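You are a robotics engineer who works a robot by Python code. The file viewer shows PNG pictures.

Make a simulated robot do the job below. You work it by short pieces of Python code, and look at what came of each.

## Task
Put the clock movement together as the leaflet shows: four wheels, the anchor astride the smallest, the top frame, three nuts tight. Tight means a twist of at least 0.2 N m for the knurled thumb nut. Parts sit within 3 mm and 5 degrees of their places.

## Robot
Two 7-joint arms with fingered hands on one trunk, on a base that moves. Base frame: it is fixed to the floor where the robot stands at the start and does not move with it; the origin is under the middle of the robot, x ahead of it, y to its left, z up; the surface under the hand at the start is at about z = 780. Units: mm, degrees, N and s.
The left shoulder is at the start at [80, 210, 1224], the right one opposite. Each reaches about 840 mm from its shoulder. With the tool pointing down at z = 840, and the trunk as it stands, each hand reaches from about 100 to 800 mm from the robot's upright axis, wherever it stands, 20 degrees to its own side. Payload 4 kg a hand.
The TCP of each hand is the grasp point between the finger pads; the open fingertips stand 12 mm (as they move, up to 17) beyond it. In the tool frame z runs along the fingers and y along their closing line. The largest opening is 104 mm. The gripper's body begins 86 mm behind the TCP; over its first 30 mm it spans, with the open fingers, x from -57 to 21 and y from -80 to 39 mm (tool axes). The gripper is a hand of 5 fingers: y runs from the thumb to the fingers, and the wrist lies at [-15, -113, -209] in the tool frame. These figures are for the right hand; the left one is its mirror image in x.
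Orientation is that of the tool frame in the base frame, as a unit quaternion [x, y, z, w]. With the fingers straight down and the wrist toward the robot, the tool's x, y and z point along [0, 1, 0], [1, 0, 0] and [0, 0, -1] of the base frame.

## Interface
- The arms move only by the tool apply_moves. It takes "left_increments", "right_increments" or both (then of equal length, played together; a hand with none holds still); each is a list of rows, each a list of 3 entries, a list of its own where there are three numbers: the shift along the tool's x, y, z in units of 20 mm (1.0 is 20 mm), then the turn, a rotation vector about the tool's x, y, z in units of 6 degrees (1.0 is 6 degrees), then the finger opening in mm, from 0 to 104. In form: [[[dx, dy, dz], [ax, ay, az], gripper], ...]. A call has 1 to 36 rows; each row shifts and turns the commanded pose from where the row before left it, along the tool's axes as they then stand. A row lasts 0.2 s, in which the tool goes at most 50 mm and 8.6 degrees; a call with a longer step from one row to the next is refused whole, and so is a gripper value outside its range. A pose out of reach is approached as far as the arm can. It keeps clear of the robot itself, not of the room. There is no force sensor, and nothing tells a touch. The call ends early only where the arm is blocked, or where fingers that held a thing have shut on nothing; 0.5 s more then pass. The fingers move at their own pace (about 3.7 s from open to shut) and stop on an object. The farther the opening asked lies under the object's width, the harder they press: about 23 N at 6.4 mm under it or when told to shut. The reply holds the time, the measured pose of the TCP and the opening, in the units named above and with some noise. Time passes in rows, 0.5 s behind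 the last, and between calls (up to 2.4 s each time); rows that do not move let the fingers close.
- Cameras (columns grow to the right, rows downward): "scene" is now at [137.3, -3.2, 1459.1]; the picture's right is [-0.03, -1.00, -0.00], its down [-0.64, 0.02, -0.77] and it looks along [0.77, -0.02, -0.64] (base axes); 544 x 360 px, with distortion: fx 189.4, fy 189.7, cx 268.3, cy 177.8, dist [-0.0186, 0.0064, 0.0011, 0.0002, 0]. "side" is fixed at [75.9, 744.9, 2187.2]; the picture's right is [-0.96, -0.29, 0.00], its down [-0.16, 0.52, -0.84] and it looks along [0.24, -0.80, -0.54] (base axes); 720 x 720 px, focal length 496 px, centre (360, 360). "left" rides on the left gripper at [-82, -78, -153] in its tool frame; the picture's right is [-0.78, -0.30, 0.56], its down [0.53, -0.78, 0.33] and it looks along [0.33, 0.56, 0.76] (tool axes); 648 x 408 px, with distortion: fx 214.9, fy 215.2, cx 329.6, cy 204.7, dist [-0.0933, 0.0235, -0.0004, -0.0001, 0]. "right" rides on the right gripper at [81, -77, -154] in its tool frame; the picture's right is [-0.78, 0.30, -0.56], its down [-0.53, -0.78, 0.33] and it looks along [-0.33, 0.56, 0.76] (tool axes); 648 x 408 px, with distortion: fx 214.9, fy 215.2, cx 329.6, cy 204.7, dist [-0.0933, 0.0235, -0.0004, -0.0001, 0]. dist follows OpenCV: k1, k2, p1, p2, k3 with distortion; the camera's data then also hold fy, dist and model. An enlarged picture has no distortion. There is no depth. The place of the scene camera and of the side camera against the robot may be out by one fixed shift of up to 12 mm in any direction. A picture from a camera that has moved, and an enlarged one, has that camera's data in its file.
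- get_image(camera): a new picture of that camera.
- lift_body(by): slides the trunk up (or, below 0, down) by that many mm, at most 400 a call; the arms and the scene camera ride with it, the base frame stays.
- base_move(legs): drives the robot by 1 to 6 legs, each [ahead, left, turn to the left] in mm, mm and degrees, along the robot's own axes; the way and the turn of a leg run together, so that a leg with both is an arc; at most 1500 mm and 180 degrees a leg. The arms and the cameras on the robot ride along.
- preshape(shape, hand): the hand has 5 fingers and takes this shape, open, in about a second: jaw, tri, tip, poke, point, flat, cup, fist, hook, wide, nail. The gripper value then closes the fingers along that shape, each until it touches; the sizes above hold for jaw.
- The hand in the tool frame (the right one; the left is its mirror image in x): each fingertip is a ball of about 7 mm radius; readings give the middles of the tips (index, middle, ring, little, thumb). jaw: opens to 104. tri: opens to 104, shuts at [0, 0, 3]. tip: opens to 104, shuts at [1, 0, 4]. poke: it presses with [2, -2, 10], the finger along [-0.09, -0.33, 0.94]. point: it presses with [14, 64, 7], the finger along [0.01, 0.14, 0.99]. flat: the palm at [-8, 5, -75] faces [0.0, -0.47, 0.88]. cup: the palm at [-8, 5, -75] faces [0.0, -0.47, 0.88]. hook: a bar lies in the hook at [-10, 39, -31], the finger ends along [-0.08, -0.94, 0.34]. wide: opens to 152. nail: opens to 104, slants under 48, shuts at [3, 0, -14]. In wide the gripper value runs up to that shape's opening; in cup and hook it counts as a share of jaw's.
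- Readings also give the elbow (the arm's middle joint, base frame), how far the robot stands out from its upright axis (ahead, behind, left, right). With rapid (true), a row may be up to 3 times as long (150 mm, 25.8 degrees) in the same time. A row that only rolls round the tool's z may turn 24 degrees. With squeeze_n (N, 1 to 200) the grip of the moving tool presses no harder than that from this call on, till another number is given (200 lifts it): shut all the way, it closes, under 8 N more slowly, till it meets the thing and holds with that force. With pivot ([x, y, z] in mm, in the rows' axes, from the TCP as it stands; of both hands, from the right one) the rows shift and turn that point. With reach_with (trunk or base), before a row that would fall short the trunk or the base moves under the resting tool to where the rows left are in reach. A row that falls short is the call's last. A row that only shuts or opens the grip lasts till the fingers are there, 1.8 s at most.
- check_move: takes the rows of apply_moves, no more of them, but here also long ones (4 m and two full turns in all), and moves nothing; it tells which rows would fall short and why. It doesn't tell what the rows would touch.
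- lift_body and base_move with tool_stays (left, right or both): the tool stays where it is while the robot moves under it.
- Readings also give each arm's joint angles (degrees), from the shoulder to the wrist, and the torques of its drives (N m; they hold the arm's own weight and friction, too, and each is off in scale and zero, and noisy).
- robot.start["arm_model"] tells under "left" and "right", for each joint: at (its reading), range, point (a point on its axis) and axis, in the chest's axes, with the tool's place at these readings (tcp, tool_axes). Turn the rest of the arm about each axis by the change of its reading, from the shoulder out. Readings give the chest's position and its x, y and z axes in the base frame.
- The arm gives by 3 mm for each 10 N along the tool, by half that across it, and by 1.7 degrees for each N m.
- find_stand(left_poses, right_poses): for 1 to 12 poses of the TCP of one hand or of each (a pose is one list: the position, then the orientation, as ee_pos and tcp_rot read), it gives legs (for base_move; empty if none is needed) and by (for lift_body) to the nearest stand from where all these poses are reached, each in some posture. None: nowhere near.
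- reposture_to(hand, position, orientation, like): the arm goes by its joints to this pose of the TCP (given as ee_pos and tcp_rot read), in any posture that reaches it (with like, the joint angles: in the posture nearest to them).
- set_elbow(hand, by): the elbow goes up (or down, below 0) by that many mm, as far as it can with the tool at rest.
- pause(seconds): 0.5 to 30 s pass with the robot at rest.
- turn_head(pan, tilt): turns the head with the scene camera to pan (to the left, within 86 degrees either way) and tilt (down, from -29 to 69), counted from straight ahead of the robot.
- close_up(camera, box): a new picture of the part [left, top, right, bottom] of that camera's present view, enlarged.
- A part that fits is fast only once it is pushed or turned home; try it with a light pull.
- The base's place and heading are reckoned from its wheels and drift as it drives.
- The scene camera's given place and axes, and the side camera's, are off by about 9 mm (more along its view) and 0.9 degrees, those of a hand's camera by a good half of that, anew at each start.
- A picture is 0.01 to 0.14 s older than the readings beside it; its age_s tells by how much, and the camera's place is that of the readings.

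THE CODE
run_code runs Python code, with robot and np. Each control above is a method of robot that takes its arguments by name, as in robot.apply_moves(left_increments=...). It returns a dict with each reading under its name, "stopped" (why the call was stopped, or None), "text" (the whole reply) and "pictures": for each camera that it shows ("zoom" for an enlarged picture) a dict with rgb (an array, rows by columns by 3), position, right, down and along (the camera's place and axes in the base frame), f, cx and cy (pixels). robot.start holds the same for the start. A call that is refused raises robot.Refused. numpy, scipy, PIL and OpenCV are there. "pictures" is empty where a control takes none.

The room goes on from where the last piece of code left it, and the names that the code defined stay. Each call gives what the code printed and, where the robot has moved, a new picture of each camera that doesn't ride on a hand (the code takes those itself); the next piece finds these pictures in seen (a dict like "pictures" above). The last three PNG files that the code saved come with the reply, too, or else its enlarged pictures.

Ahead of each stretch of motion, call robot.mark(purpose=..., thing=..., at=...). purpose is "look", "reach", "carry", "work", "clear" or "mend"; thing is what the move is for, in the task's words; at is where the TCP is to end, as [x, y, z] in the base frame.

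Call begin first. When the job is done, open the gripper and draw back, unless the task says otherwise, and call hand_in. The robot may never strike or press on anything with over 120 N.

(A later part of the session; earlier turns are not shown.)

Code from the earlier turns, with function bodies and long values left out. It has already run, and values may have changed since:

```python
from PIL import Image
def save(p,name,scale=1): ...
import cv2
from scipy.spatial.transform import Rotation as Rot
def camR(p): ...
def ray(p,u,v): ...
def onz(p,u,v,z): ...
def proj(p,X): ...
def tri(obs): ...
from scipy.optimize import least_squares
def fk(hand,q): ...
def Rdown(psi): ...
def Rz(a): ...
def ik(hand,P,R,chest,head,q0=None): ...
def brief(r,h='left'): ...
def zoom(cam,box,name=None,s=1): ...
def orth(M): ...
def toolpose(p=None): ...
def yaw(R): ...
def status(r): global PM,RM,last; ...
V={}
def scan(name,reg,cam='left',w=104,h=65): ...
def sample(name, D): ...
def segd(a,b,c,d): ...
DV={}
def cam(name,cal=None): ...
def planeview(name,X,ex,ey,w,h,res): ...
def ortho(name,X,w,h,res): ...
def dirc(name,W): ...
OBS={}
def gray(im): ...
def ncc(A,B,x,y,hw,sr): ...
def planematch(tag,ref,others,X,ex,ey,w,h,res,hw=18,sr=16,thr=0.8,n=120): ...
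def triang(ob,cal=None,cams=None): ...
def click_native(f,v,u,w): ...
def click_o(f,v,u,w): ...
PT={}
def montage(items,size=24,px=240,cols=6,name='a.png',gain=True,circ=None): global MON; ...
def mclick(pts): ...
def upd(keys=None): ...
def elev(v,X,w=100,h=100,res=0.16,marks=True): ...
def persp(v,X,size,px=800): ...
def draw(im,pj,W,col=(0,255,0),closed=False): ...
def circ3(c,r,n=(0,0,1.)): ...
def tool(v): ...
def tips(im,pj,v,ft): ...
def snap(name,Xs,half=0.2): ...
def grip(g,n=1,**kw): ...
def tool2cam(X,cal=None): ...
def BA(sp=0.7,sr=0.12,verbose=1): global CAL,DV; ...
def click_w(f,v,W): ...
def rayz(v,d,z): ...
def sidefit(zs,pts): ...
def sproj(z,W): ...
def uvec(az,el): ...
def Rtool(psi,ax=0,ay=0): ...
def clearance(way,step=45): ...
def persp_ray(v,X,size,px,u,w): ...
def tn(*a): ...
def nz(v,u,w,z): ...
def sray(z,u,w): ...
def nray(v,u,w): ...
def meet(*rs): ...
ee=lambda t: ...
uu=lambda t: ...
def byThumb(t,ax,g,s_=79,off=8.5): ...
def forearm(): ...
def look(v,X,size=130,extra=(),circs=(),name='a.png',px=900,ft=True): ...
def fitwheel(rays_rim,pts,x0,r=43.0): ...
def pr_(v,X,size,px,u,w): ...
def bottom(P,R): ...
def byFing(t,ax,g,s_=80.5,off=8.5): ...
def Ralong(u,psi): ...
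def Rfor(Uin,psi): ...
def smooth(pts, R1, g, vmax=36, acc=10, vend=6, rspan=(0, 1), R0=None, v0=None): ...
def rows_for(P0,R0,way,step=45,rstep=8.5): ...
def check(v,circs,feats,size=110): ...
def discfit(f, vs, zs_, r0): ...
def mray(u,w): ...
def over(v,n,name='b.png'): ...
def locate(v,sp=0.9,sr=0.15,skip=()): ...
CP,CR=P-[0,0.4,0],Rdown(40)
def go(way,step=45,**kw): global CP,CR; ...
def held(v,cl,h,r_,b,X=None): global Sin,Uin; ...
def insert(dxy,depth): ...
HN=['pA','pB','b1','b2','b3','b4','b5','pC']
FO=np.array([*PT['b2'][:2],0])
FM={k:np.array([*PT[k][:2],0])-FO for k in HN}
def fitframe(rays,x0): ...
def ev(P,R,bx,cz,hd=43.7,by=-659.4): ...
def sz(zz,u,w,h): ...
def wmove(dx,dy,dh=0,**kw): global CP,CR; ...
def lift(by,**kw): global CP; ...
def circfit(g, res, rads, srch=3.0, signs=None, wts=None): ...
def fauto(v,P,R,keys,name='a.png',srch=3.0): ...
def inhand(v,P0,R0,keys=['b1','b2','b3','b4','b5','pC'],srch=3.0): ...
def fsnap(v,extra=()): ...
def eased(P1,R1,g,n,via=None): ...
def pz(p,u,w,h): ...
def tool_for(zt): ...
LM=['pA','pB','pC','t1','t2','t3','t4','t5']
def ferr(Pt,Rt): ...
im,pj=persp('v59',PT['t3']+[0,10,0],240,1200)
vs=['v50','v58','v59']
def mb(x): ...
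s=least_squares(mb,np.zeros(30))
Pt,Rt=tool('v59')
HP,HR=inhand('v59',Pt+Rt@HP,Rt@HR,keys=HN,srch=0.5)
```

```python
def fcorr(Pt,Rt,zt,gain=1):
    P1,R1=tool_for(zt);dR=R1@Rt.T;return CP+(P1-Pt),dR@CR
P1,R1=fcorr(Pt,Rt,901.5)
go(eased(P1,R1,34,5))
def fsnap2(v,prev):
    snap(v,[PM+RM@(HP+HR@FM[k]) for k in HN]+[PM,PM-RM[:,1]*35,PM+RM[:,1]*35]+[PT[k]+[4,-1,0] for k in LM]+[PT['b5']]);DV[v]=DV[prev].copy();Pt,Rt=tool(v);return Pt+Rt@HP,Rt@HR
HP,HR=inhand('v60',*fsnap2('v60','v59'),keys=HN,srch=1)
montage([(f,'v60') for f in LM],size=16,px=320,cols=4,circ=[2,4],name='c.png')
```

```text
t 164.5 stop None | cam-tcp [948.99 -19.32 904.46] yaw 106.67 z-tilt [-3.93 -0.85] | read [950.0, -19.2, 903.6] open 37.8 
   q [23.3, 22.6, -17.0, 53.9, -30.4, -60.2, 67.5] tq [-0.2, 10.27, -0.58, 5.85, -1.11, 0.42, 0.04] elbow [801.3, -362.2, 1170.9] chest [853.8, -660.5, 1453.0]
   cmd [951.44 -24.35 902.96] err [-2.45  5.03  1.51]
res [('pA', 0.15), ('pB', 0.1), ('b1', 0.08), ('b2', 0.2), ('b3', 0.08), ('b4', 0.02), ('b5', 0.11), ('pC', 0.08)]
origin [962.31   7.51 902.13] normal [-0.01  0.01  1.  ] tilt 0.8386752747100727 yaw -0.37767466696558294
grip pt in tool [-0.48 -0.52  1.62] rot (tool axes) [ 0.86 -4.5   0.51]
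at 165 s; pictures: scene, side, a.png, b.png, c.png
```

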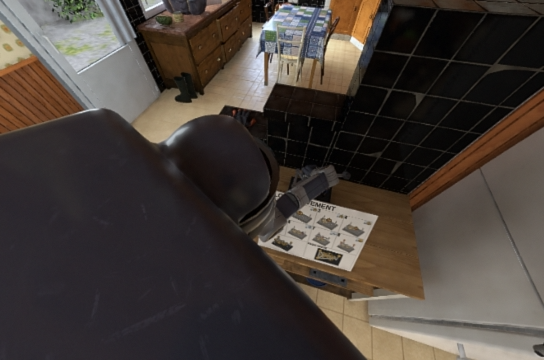

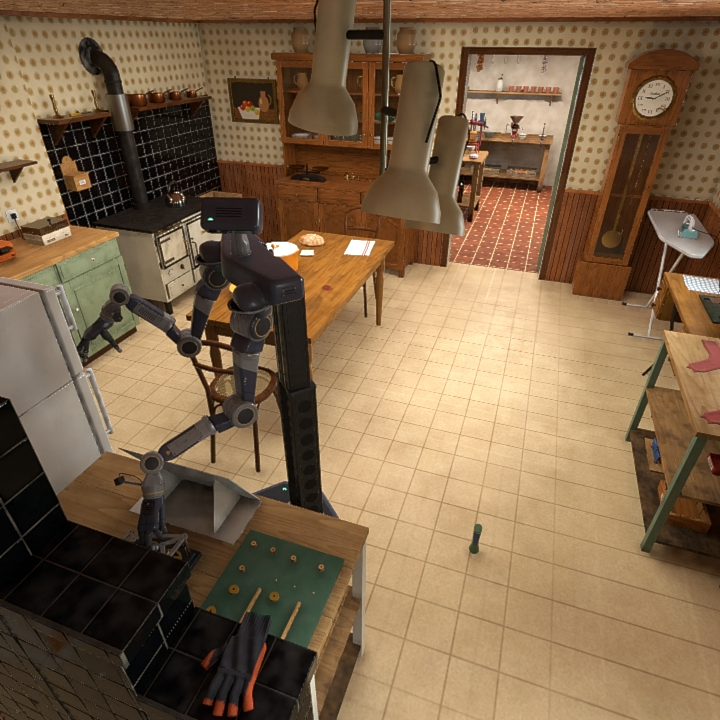

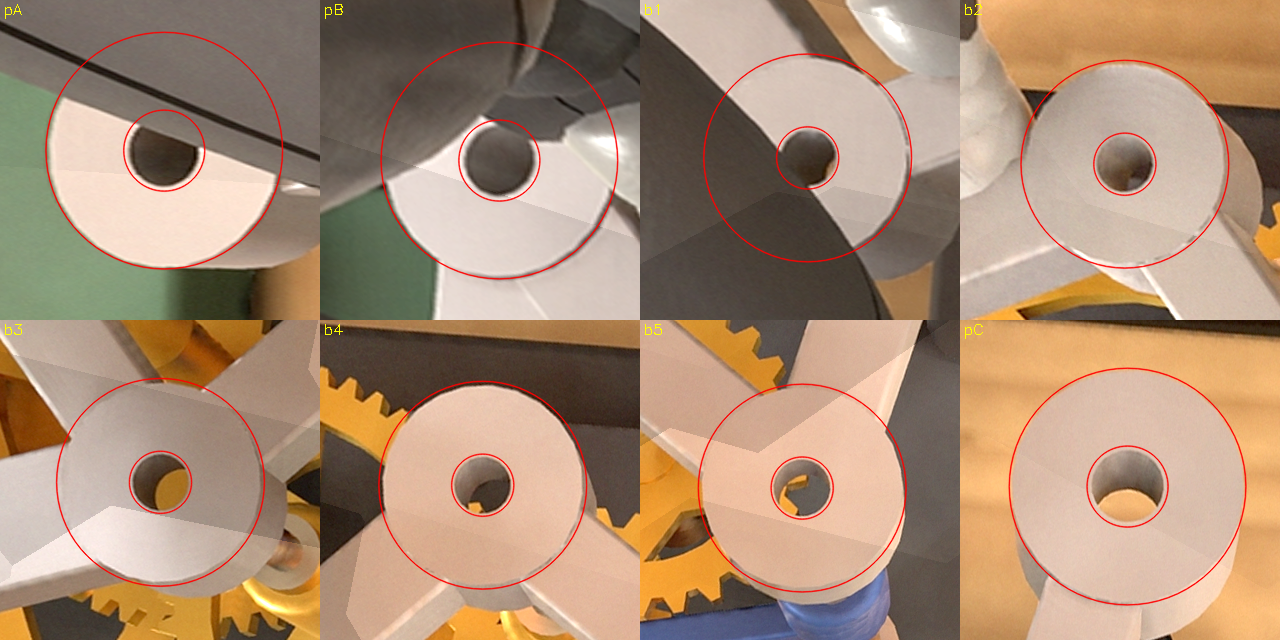

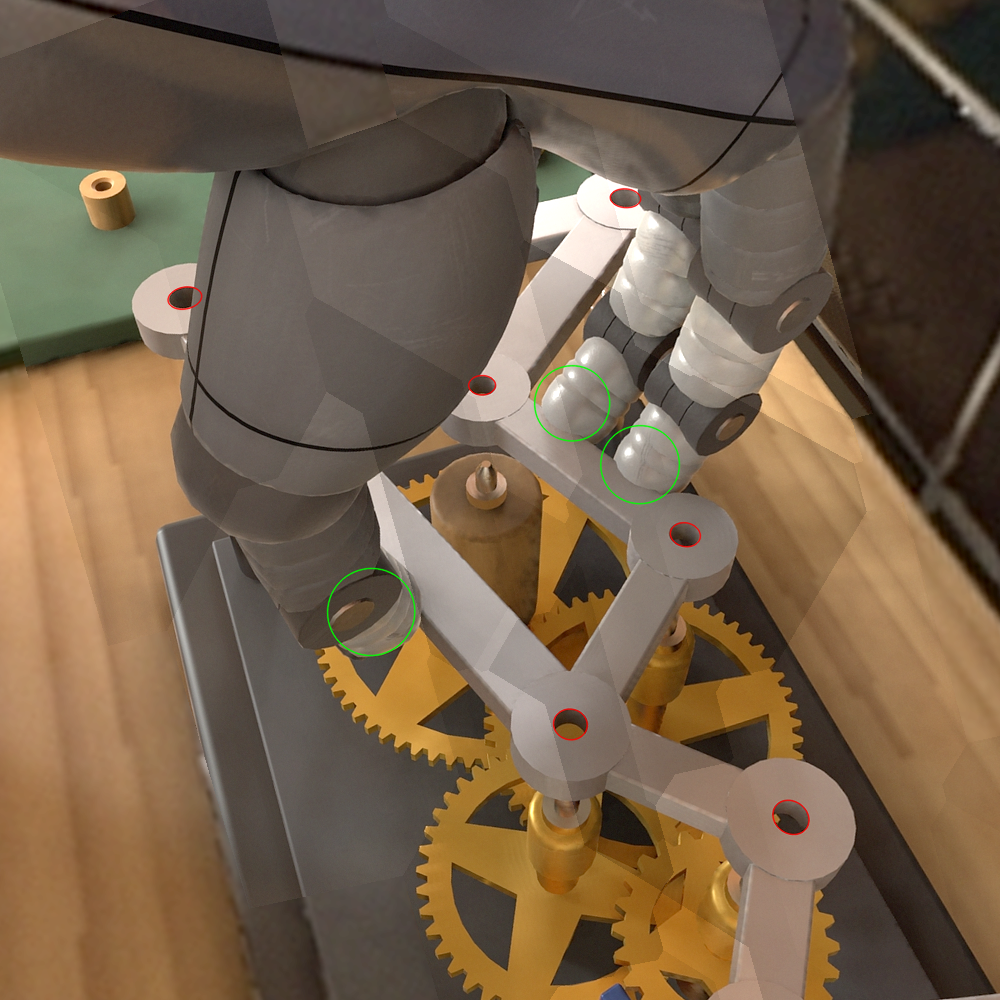

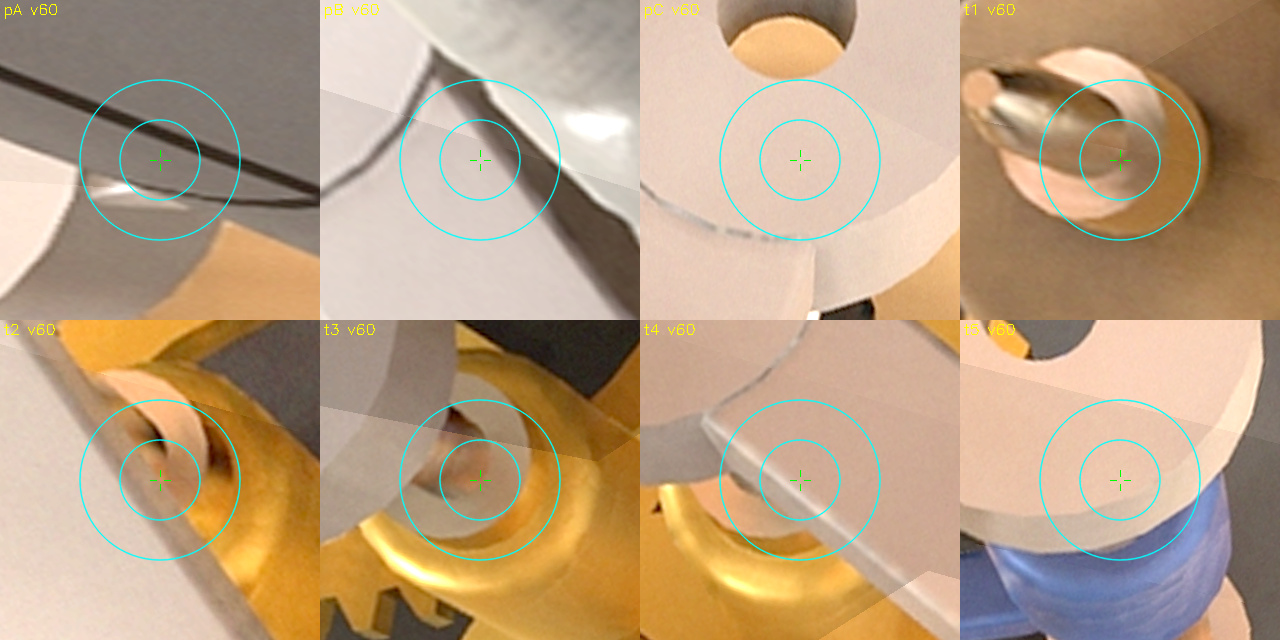

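```python
mclick([(1083,133),(126,452),(445,454),(767,452)]);OBS['k1']['v60']=mray(981,89)
def gm(im):
    g=np.log(im.astype(np.float32)+15);g=cv2.GaussianBlur(g,(0,0),1.5);return np.sqrt(np.sqrt((cv2.Sobel(g,-1,1,0)**2+cv2.Sobel(g,-1,0,1)**2).sum(2)))
def pmatch(va,vb,X,size=18,srch=4,res=0.15):
    a=gm(ortho(va,X,size,size,res));b=gm(ortho(vb,X,size+2*srch,size+2*srch,res));m=cv2.matchTemplate(b,a,cv2.TM_CCOEFF_NORMED);_,q,_,(x,y)=cv2.minMaxLoc(m)
    if 0<x<m.shape[1]-1 and 0<y<m.shape[0]-1:
        x,y=x+.5*(m[y,x-1]-m[y,x+1])/(m[y,x-1]-2*m[y,x]+m[y,x+1]),y+.5*(m[y-1,x]-m[y+1,x])/(m[y-1,x]-2*m[y,x]+m[y+1,x])
    else: q=0
    return np.array([x*res-srch,-(y*res-srch),0]),q
cand=dict(qa=(187,437),qb=(132,440),qc=(560,1090),qd=(542,1180),qe=(963,803),qf=(1030,1030),q3=(490,735),q3b=(590,770),q1=(375,565),q1b=(440,585),q2=(715,480),q5=(628,765))
Xc=PT['t3']+[0,10,0];ims=[]
for k,uv in cand.items():
    d=persp_ray('v59',Xc,240,1200,*uv);best=[]
    for v in ('v50','v58','v42','v37'):
        zs=np.arange(785,850,0.5);sc=[float(cv2.matchTemplate(gm(ortho('v59',rayz('v59',d,z_),20,20,.2)),gm(ortho(v,rayz('v59',d,z_),20,20,.2)),cv2.TM_CCOEFF_NORMED)[0,0]) for z_ in zs]
        sc=np.array(sc);sc[sc>0.999]=0;best.append((round(sc.max(),2),zs[sc.argmax()],v))
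    print(k,sorted(best)[::-1]);PT[k]=rayz('v59',d,max(best)[1])
```

```text
qa [(np.float64(0.38), np.float64(806.0), 'v58'), (np.float64(0.37), np.float64(804.5), 'v37'), (np.float64(0.28), np.float64(829.5), 'v50'), (np.float64(0.23), np.float64(807.0), 'v42')]
qb [(np.float64(0.68), np.float64(802.0), 'v42'), (np.float64(0.59), np.float64(801.5), 'v37'), (np.float64(0.33), np.float64(800.5), 'v58'), (np.float64(0.26), np.float64(829.5), 'v50')]
qc [(np.float64(0.46), np.float64(805.5), 'v50'), (np.float64(0.45), np.float64(806.5), 'v37'), (np.float64(0.38), np.float64(805.5), 'v42'), (np.float64(0.0), np.float64(785.0), 'v58')]
qd [(np.float64(0.74), np.float64(798.5), 'v50'), (np.float64(0.65), np.float64(800.0), 'v37'), (np.float64(0.6), np.float64(799.0), 'v42'), (np.float64(0.0), np.float64(785.0), 'v58')]
qe [(np.float64(0.35), np.float64(839.5), 'v37'), (np.float64(0.29), np.float64(837.0), 'v50'), (np.float64(0.24), np.float64(838.5), 'v42'), (np.float64(0.0), np.float64(785.0), 'v58')]
qf [(np.float64(0.22), np.float64(785.0), 'v50'), (np.float64(0.21), np.float64(795.0), 'v42'), (np.float64(0.19), np.float64(843.5), 'v37'), (np.float64(0.0), np.float64(785.0), 'v58')]
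q3 [(np.float64(0.88), np.float64(836.0), 'v50'), (np.float64(0.83), np.float64(836.0), 'v42'), (np.float64(0.75), np.float64(836.5), 'v37'), (np.float64(0.13), np.float64(802.0), 'v58')]
q3b [(np.float64(0.79), np.float64(836.0), 'v50'), (np.float64(0.65), np.float64(836.5), 'v42'), (np.float64(0.63), np.float64(837.0), 'v37'), (np.float64(0.0), np.float64(785.0), 'v58')]
q1 [(np.float64(0.93), np.float64(825.0), 'v50'), (np.float64(0.9), np.float64(825.0), 'v42'), (np.float64(0.82), np.float64(824.5), 'v37'), (np.float64(0.75), np.float64(825.0), 'v58')]
q1b [(np.float64(0.85), np.float64(825.0), 'v50'), (np.float64(0.85), np.float64(825.0), 'v42'), (np.float64(0.82), np.float64(825.0), 'v37'), (np.float64(0.8), np.float64(824.5), 'v58')]
q2 [(np.float64(0.47), np.float64(830.0), 'v58'), (np.float64(0.44), np.float64(830.5), 'v50'), (np.float64(0.41), np.float64(830.5), 'v42'), (np.float64(0.2), np.float64(824.0), 'v37')]
q5 [(np.float64(0.57), np.float64(836.0), 'v50'), (np.float64(0.43), np.float64(836.5), 'v42'), (np.float64(0.28), np.float64(837.0), 'v37'), (np.float64(0.0), np.float64(785.0), 'v58')]
at 165 s; pictures: none, as the robot has not moved
```

```python
zq=dict(qa=806,qb=800,qc=806,qd=799.5,qe=806,qf=799.5,q3=836,q3b=836,q1=825,q1b=825,q2=830.5,q5=836.3)
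for k in cand: PT[k]=rayz('v59',persp_ray('v59',Xc,240,1200,*cand[k]),zq[k])
PT['q1c']=rayz('v59',persp_ray('v59',Xc,240,1200,520,345),825);PT['qs']=np.array([692,-60.5,805.]);PT['q2b']=rayz('v59',persp_ray('v59',Xc,240,1200,690,450),830.5)
QK=list(cand)+['q2b','qs']
def addz(v,Xs):
    p=V[v][0];o,R=cam(v)
    for X in Xs:
        u,w=proj(p,p['position']+camR(p)@((np.array(X,float)-o)@R));u=np.clip(u,52,648-52);w=np.clip(w,33,408-33);V[v].append(zoom('left',[u-52,w-32.5,u+52,w+32.5]))
def register(v,ref='v59',keys=None,thr=0.55,**kw):
    for k in keys or QK:
        d,q=pmatch(ref,v,PT[k]);print(k,d[:2],round(q,2),end='; ')
        if q>thr: click_w(k,v,PT[k]+d)
        else: OBS.get(k,{}).pop(v,None)
    print();return locate(v,sp=10,sr=0.4,**kw)
addz('v60',[PT[k] for k in QK])
Pt,Rt=register('v60');ferr(Pt,Rt)
P9,R9=tool('v59');print('moved',Pt-P9,np.degrees(Rot.from_matrix(Rt@R9.T).as_rotvec()))
```

```text
qa [-1.76  1.31] 0.59; qb [-1.79  1.25] 0.91; qc [-1.44  1.06] 0.52; qd [-1.35  1.  ] 0.73; qe [-2.65  1.55] 0.51; qf [-1.39  0.2 ] 0.19; q3 [-1.63  1.25] 0.93; q3b [-1.6   1.21] 0.94; q1 [-1.62  1.21] 0.96; q1b [-1.64  1.24] 0.95; q2 [-1.58  1.28] 0.57; q5 [-1.7   1.36] 0.91; q2b [-1.6   1.31] 0.94; qs [-2.19  1.34] 0.96; 
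locate v60 [-0.05  0.01  0.46] [-3.1   0.77 -1.27] {'t1': 0.3, 't2': 0.2, 't3': 0.5, 't4': 0.3, 'k1': 0.3, 'qa': 0.6, 'qb': 0.3, 'qd': 0.7, 'q3': 0.3, 'q3b': 0.3, 'q1': 0.6, 'q1b': 0.4, 'q2': 0.5, 'q5': 1.0, 'q2b': 0.3, 'qs': 0.8}
frame rot [-0.45 -0.61 -0.36]
   pA [  0.11  -0.37 901.22]
   pB [  0.7   -0.42 900.55]
   b1 [  0.38  -0.66 901.36]
   b2 [  0.49  -0.94 901.71]
   b3 [  0.28  -1.08 902.22]
   b4 [  0.42  -1.24 902.32]
   b5 [  0.29  -1.39 902.74]
   pC [  0.6   -1.5  902.53]
moved [  6.07  -6.72 -10.08] [ 0.08  0.07 -0.03]
at 165 s; pictures: 920_zoom.png, 921_zoom.png, 922_zoom.png
```

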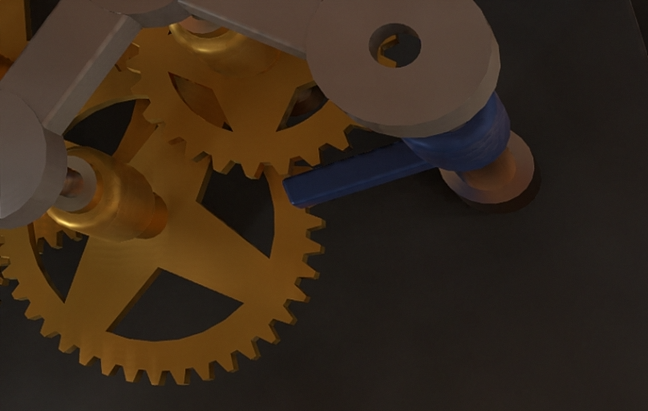

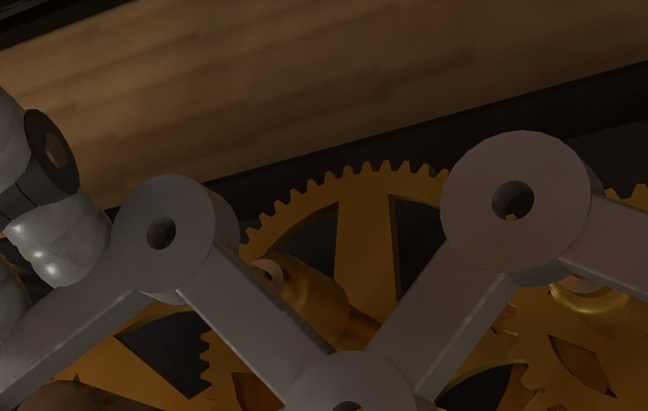

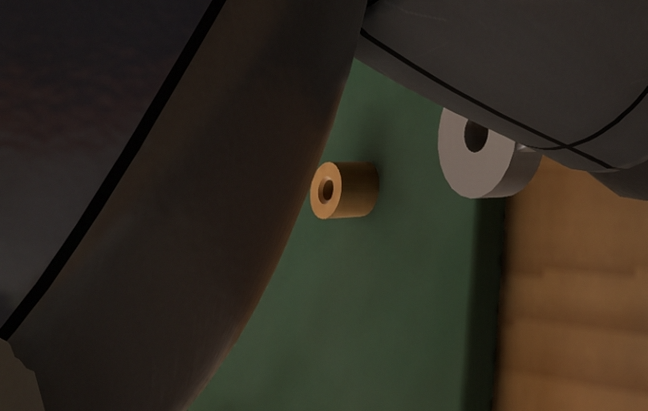

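```python
P1,R1=fcorr(Pt,Rt,899.8)
go(eased(P1,R1,34,2)+[(P1-[0,0,d],R1,34) for d in (0.8,2,3.5,5,6.5)])
def fcheck(v,prev,srch=2,keys=HN):
    global HP,HR,Pt,Rt
    fsnap2(v,prev);addz(v,[PT[k] for k in QK]);Pt,Rt=register(v,thr=0.7)
    HP,HR=inhand(v,Pt+Rt@HP,Rt@HR,keys=keys,srch=srch);ferr(Pt,Rt)
fcheck('v61','v60')
```

```text
t 166.1 stop None | cam-tcp [949.67 -18.69 895.98] yaw 106.63 z-tilt [-4.5  -0.16] | read [949.4, -16.7, 897.7] open 37.5 
   q [22.9, 23.0, -17.3, 51.6, -31.9, -58.9, 69.4] tq [-0.26, 10.76, -0.6, 5.56, -1.16, 0.31, 0.05] elbow [797.7, -363.5, 1171.1] chest [853.7, -660.6, 1453.0]
   cmd [951.13 -23.53 894.54] err [-1.46  4.84  1.44]
qa [ 2.2  -0.39] 0.58; qb [ 2.16 -0.49] 0.95; qc [ 1.26 -0.31] 0.65; qd [ 1.32 -0.41] 0.81; qe [-0.42 -0.5 ] 0.48; qf [ 1.   -1.11] 0.18; q3 [ 1.52 -0.56] 0.93; q3b [ 1.37 -0.59] 0.92; q1 [ 1.89 -0.63] 0.93; q1b [ 1.79 -0.65] 0.95; q2 [ 1.6  -1.07] 0.53; q5 [ 1.23 -0.47] 0.89; q2b [ 1.61 -1.07] 0.88; qs [ 2.96 -0.62] 0.83; 
locate v61 [0.06 0.09 0.42] [-4.05  0.73 -0.46] {'qb': 0.4, 'qd': 0.6, 'q3': 0.3, 'q3b': 0.3, 'q1': 0.7, 'q1b': 0.6, 'q5': 1.4, 'q2b': 0.5, 'qs': 0.6}
res [('pA', 0.15), ('pB', 0.17), ('b1', 0.19), ('b2', 0.19), ('b3', 0.08), ('b4', 0.04), ('b5', 0.11), ('pC', 0.1)]
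origin [962.91   7.02 894.74] normal [-0.   -0.02  1.  ] tilt 1.2076742473359268 yaw 0.0504400937248393
grip pt in tool [-0.11 -0.72  1.76] rot (tool axes) [ 0.09 -4.83 -0.01]
frame rot [ 1.21 -0.05  0.05]
   pA [ -0.41  -0.23 893.35]
   pB [ -0.49  -0.24 895.37]
   b1 [ -0.45  -0.2  894.33]
   b2 [ -0.46  -0.16 894.74]
   b3 [ -0.43  -0.13 894.06]
   b4 [ -0.45  -0.11 894.55]
   b5 [ -0.44  -0.09 894.15]
   pC [ -0.48  -0.08 895.21]
at 166 s; pictures: scene, side, a.png, b.png
```

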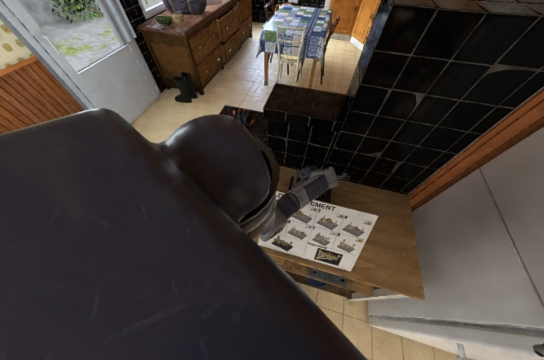

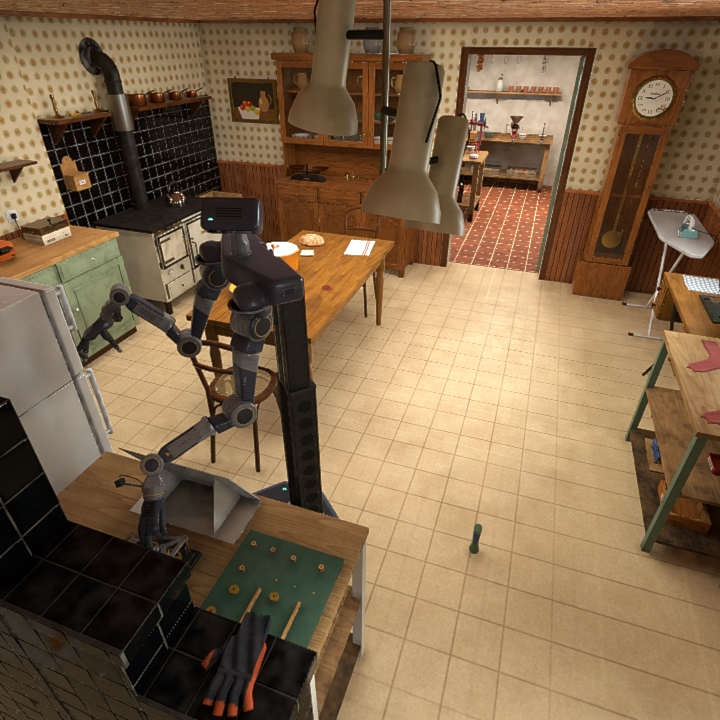

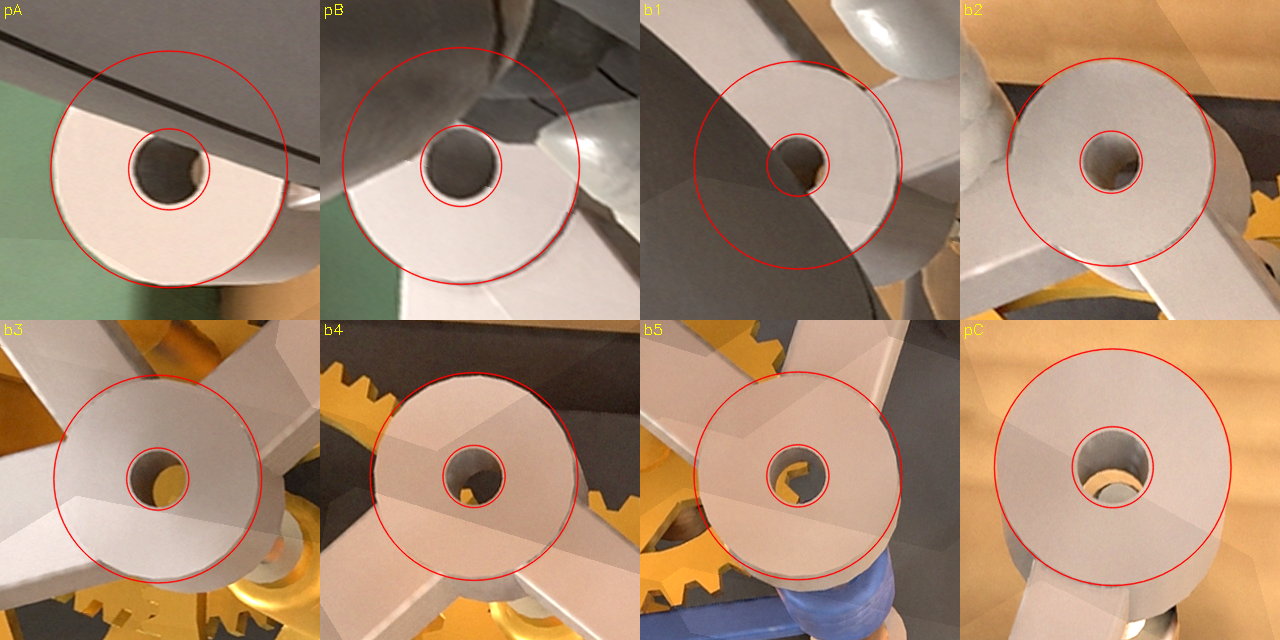

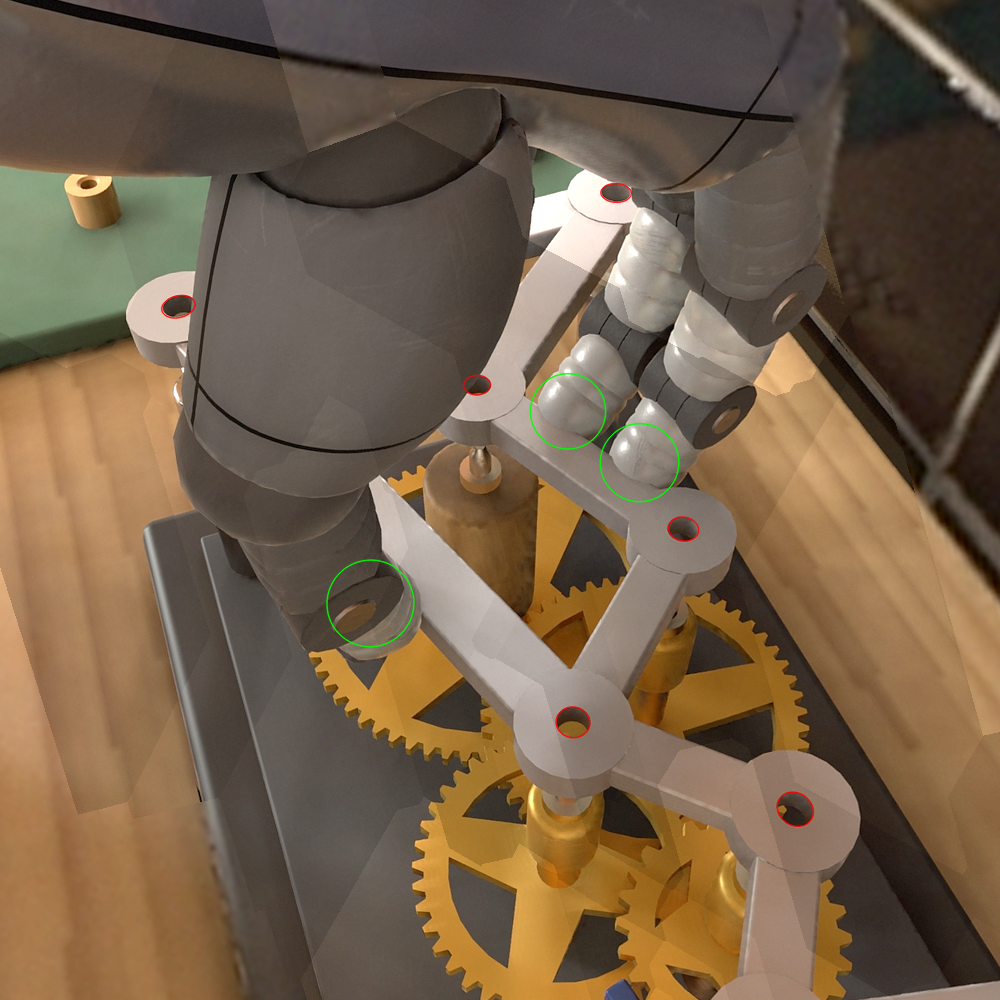

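```python
R1=Rot.from_rotvec(np.radians([-0.7,0,0])).as_matrix()@CR
go(eased(CP+[0.3,0.1,-8.5],R1,34,5))
fcheck('v62','v61')
```

```text
t 167.4 stop None | cam-tcp [949.65 -16.79 886.36] yaw 107.01 z-tilt [-4.73 -0.88] | read [949.9, -16.5, 886.5] open 37.7 
   q [22.5, 24.1, -17.2, 48.6, -31.7, -58.0, 70.4] tq [1.01, 11.59, -0.16, 5.29, -1.39, 0.28, -0.03] elbow [801.4, -358.3, 1173.0] chest [854.1, -660.7, 1453.0]
   cmd [951.43 -23.43 886.04] err [-1.78  6.64  0.32]
qa [1.52 1.33] 0.55; qb [0.63 1.48] 0.92; qc [0.15 2.19] 0.61; qd [0.12 1.68] 0.74; qe [-1.63  1.48] 0.46; qf [-0.18  0.67] 0.22; q3 [0.38 1.4 ] 0.93; q3b [0.17 1.38] 0.91; q1 [0.62 1.3 ] 0.75; q1b [0.52 1.32] 0.9; q2 [0.26 1.02] 0.53; q5 [0.02 1.48] 0.88; q2b [0.25 1.03] 0.88; qs [ 3.95 -3.95] 0; 
locate v62 [0.06 0.1  0.34] [-4.07 -0.86  0.33] {'qb': 1.1, 'qd': 0.5, 'q3': 0.7, 'q3b': 0.3, 'q1': 0.8, 'q1b': 0.6, 'q5': 1.4, 'q2b': 0.4}
res [('pA', 0.1), ('pB', 0.13), ('b1', 0.18), ('b2', 0.21), ('b3', 0.07), ('b4', 0.06), ('b5', 0.05), ('pC', 0.09)]
origin [963.11   7.17 885.96] normal [-0.01 -0.01  1.  ] tilt 0.9443675066746204 yaw 0.0042770136975740156
grip pt in tool [-0.19 -1.04  1.67] rot (tool axes) [ 0.23 -5.73  0.35]
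frame rot [ 0.63 -0.7   0.01]
   pA [ -0.24  -0.02 884.15]
   pB [ -0.26  -0.02 885.28]
   b1 [ -0.25  -0.02 885.21]
   b2 [ -0.26  -0.01 885.96]
   b3 [ -0.25  -0.01 885.89]
   b4 [ -0.26  -0.01 886.44]
   b5 [ -0.26  -0.01 886.52]
   pC [ -0.27  -0.01 887.27]
at 167 s; pictures: scene, side, a.png, b.png
```

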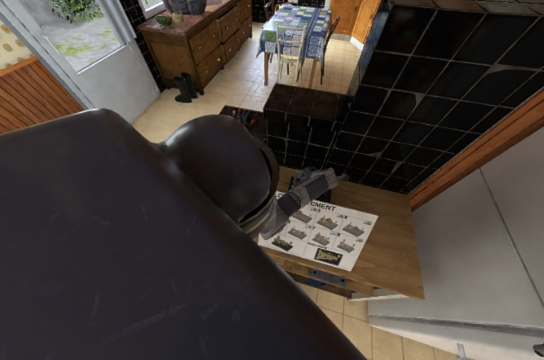

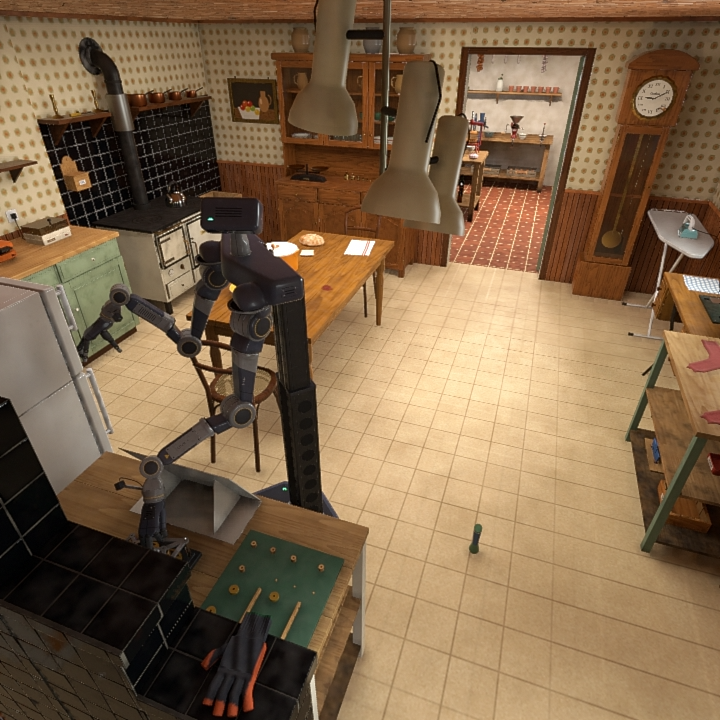

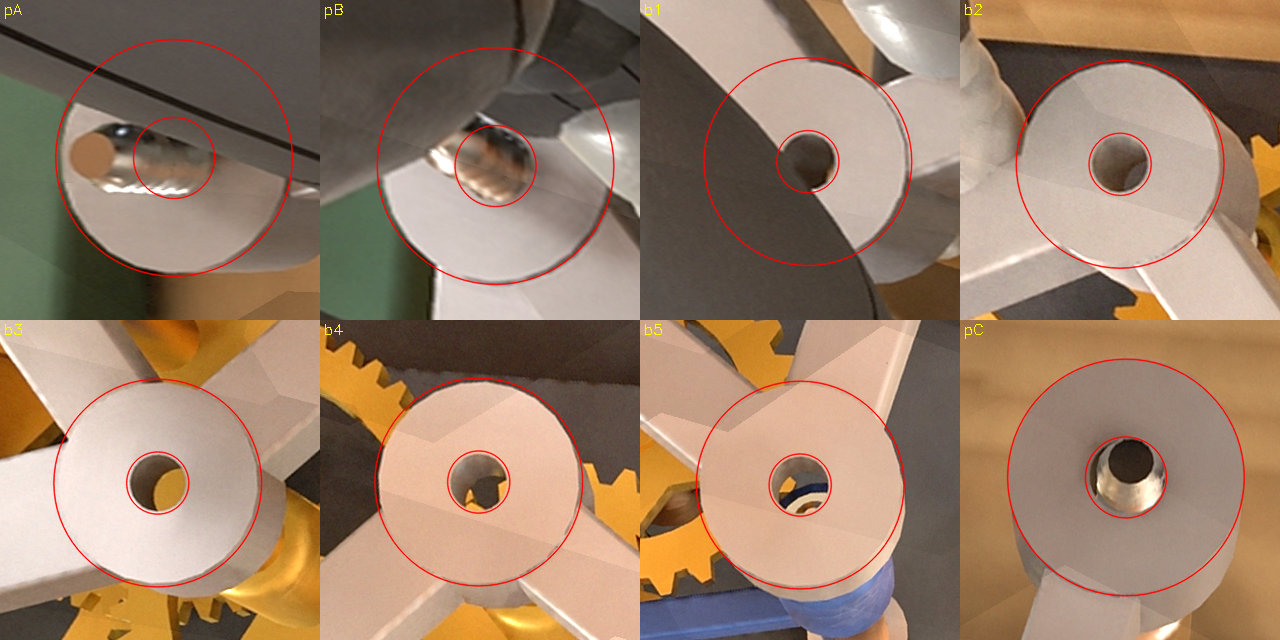

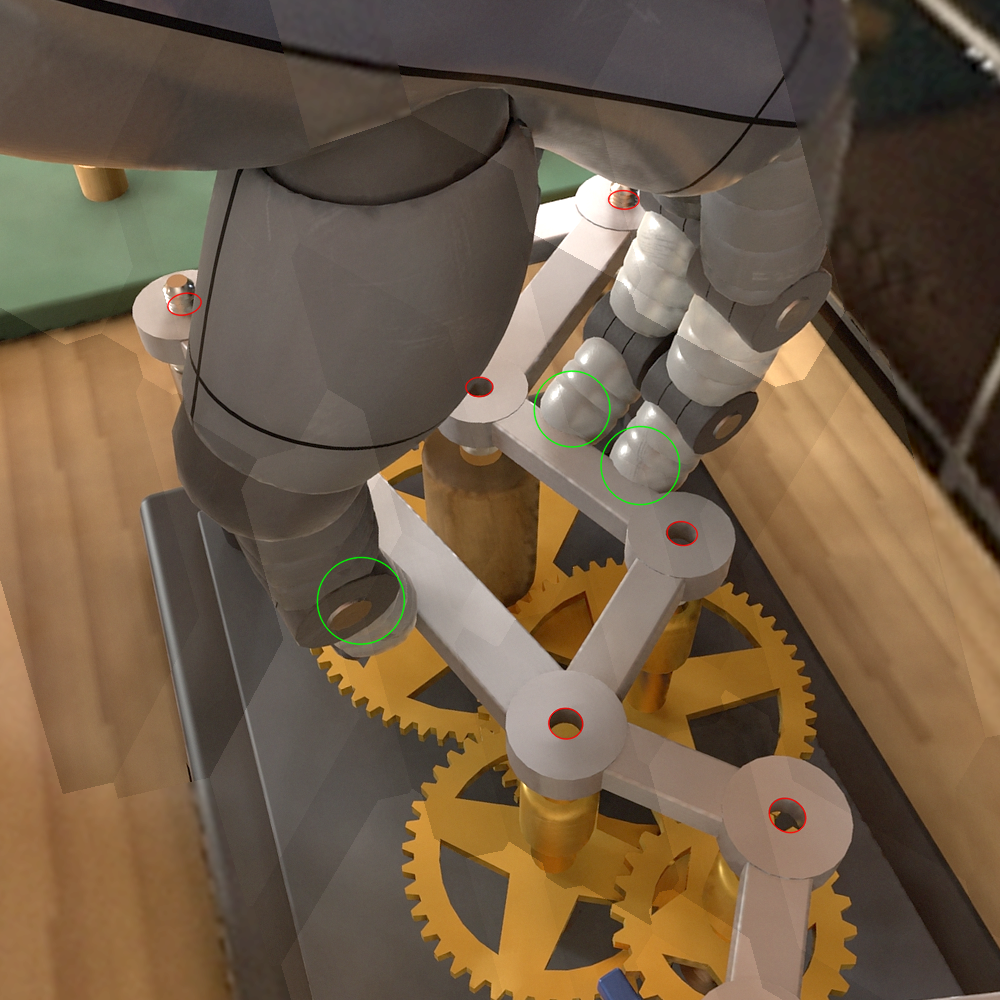

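```python
R1=Rot.from_rotvec(np.radians([-0.3,0.7,0])).as_matrix()@CR
go(eased(CP+[0.4,-0.8,-7.3],R1,34,5));print(forearm())
fcheck('v63','v62')
```

```text
t 168.7 stop None | cam-tcp [950.07 -18.84 880.64] yaw 107.07 z-tilt [-5.18 -1.13] | read [949.8, -17.5, 879.8] open 37.7 
   q [21.9, 24.9, -17.3, 46.1, -32.3, -57.2, 71.8] tq [0.09, 10.37, -0.53, 5.21, -1.11, 0.23, 0.02] elbow [806.4, -350.5, 1173.8] chest [853.8, -660.6, 1453.1]
   cmd [951.83 -24.23 878.74] err [-1.76  5.39  1.91]
73
qa [ 2.92 -2.31] 0.48; qb [-1.8  -2.14] 0.9; qc [ 0.18 -2.01] 0.53; qd [ 0.24 -2.3 ] 0.82; qe [ 0.03 -1.38] 0.43; qf [ 0.32 -2.78] 0.2; q3 [-0.62 -1.8 ] 0.92; q3b [-0.43 -1.78] 0.89; q1 [-0.79 -1.89] 0.53; q1b [-0.72 -1.77] 0.84; q2 [-0.61 -1.24] 0.5; q5 [-0.58 -1.52] 0.86; q2b [-0.67 -1.24] 0.84; qs [ 3.95 -2.  ] 0; 
locate v63 [0.25 0.14 0.32] [-3.94  0.44 -1.53] {'qb': 0.8, 'qd': 0.7, 'q3': 0.1, 'q3b': 0.9, 'q1b': 1.2, 'q5': 1.6, 'q2b': 0.5}
res [('pA', 0.12), ('pB', 0.3), ('b1', 0.35), ('b2', 0.13), ('b3', 0.09), ('b4', 0.11), ('b5', 0.14), ('pC', 0.15)]
origin [963.17   6.97 878.34] normal [0. 0. 1.] tilt 0.24217869274902104 yaw 0.09056727467870877
grip pt in tool [ 0.19 -0.9   1.35] rot (tool axes) [ 0.77 -5.12  0.34]
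frame rot [-0.13  0.21  0.09]
   pA [ -0.11  -0.36 878.81]
   pB [ -0.26  -0.35 878.57]
   b1 [ -0.18  -0.28 878.54]
   b2 [ -0.21  -0.21 878.34]
   b3 [ -0.15  -0.18 878.33]
   b4 [ -0.19  -0.14 878.19]
   b5 [ -0.16  -0.1  878.14]
   pC [ -0.24  -0.07 877.97]
at 169 s; pictures: scene, side, a.png, b.png
```

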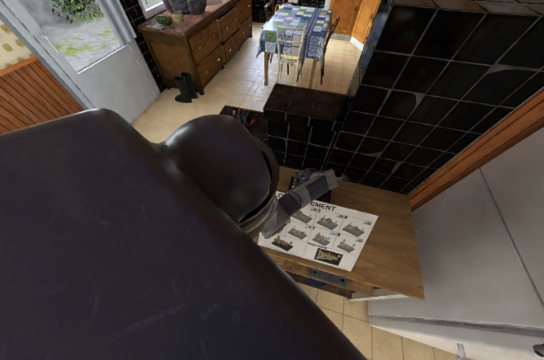

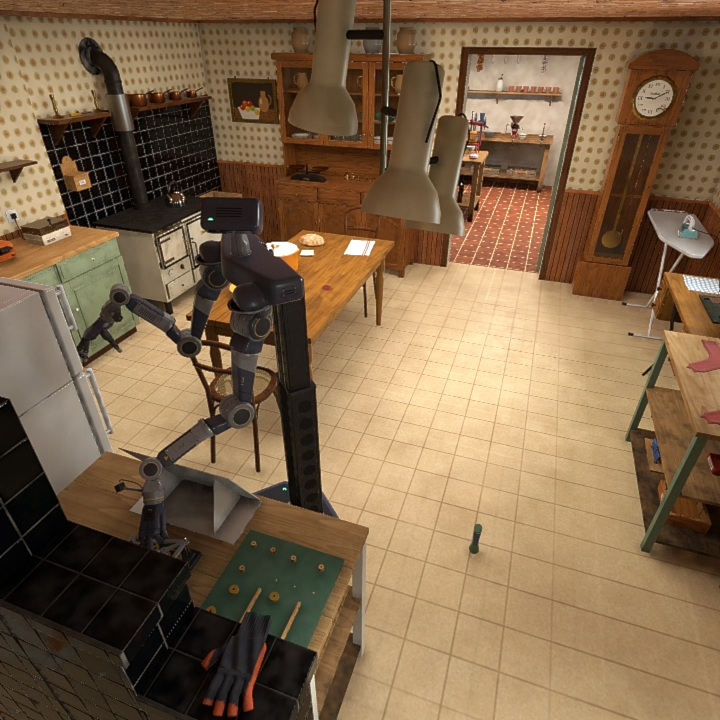

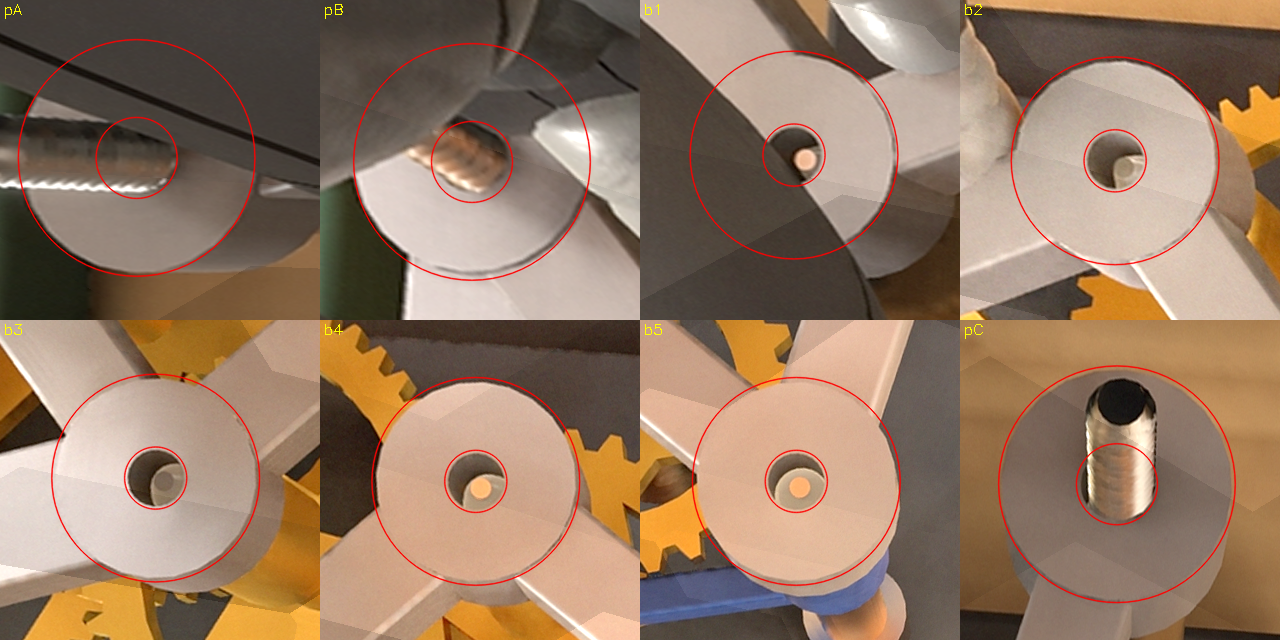

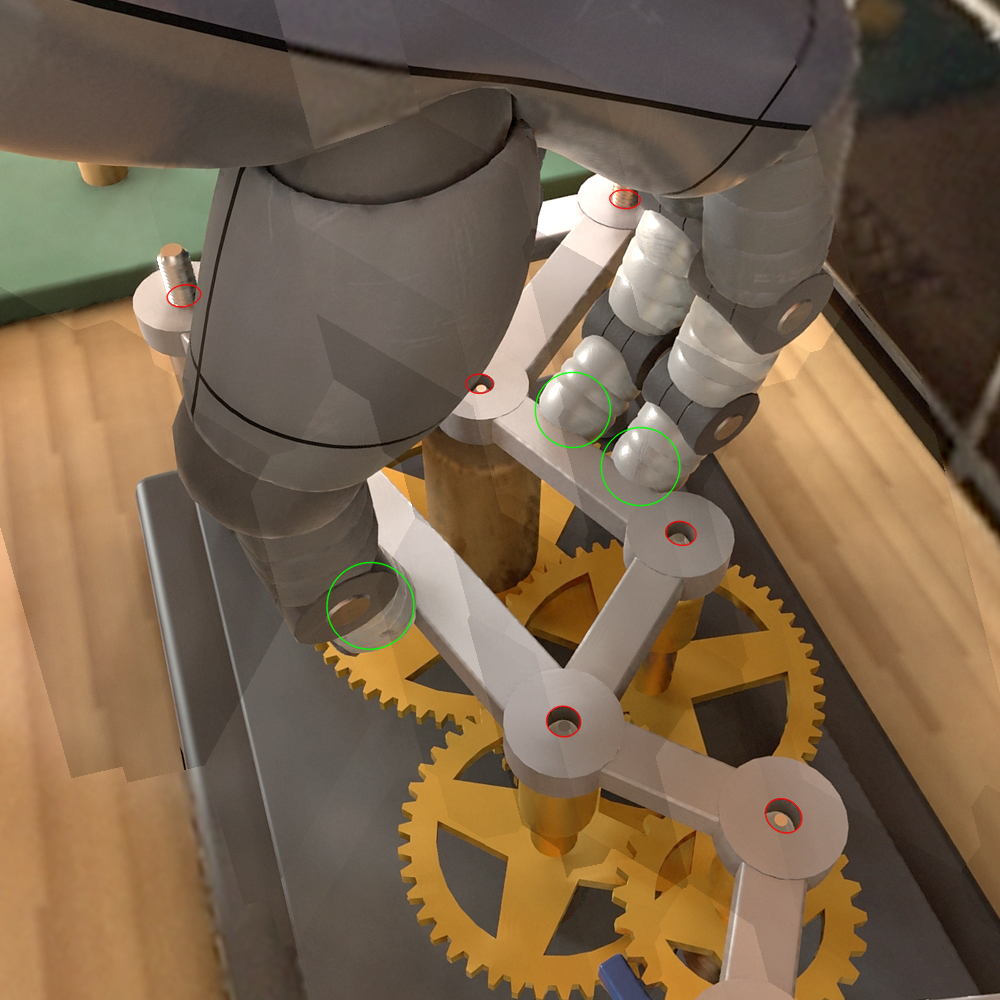

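```python
for v in ('v51','v52','v53','v54','v55','v56','v57'): DV[v]=np.array([0,0,0,-2,-1.5,0.5])
PT['n1']=np.array([553,0,803.]);PT['n2']=np.array([672,10,803.]);PT['n3']=np.array([708,86,803.])
montage([('n1','v51'),('n1','v52'),('n1','v57'),('n1','v3'),('n2','v51'),('n2','v52'),('n2','v58'),('n2','v20'),('n3','v51'),('n3','v52'),('n3','v58'),('n3','v11')],size=48,px=320,cols=4,circ=[3,14],name='a.png')
print(len(V['v0']),len(V['v1']))
im,pj=persp('v0',[1110,-275,900],170,1000);Image.fromarray(im).save('b.png')
im,pj=persp('v52',PT['n1'],50,700);Image.fromarray(im).save('c.png')
```

```text
7 25
at 169 s; pictures: a.png, b.png, c.png
```

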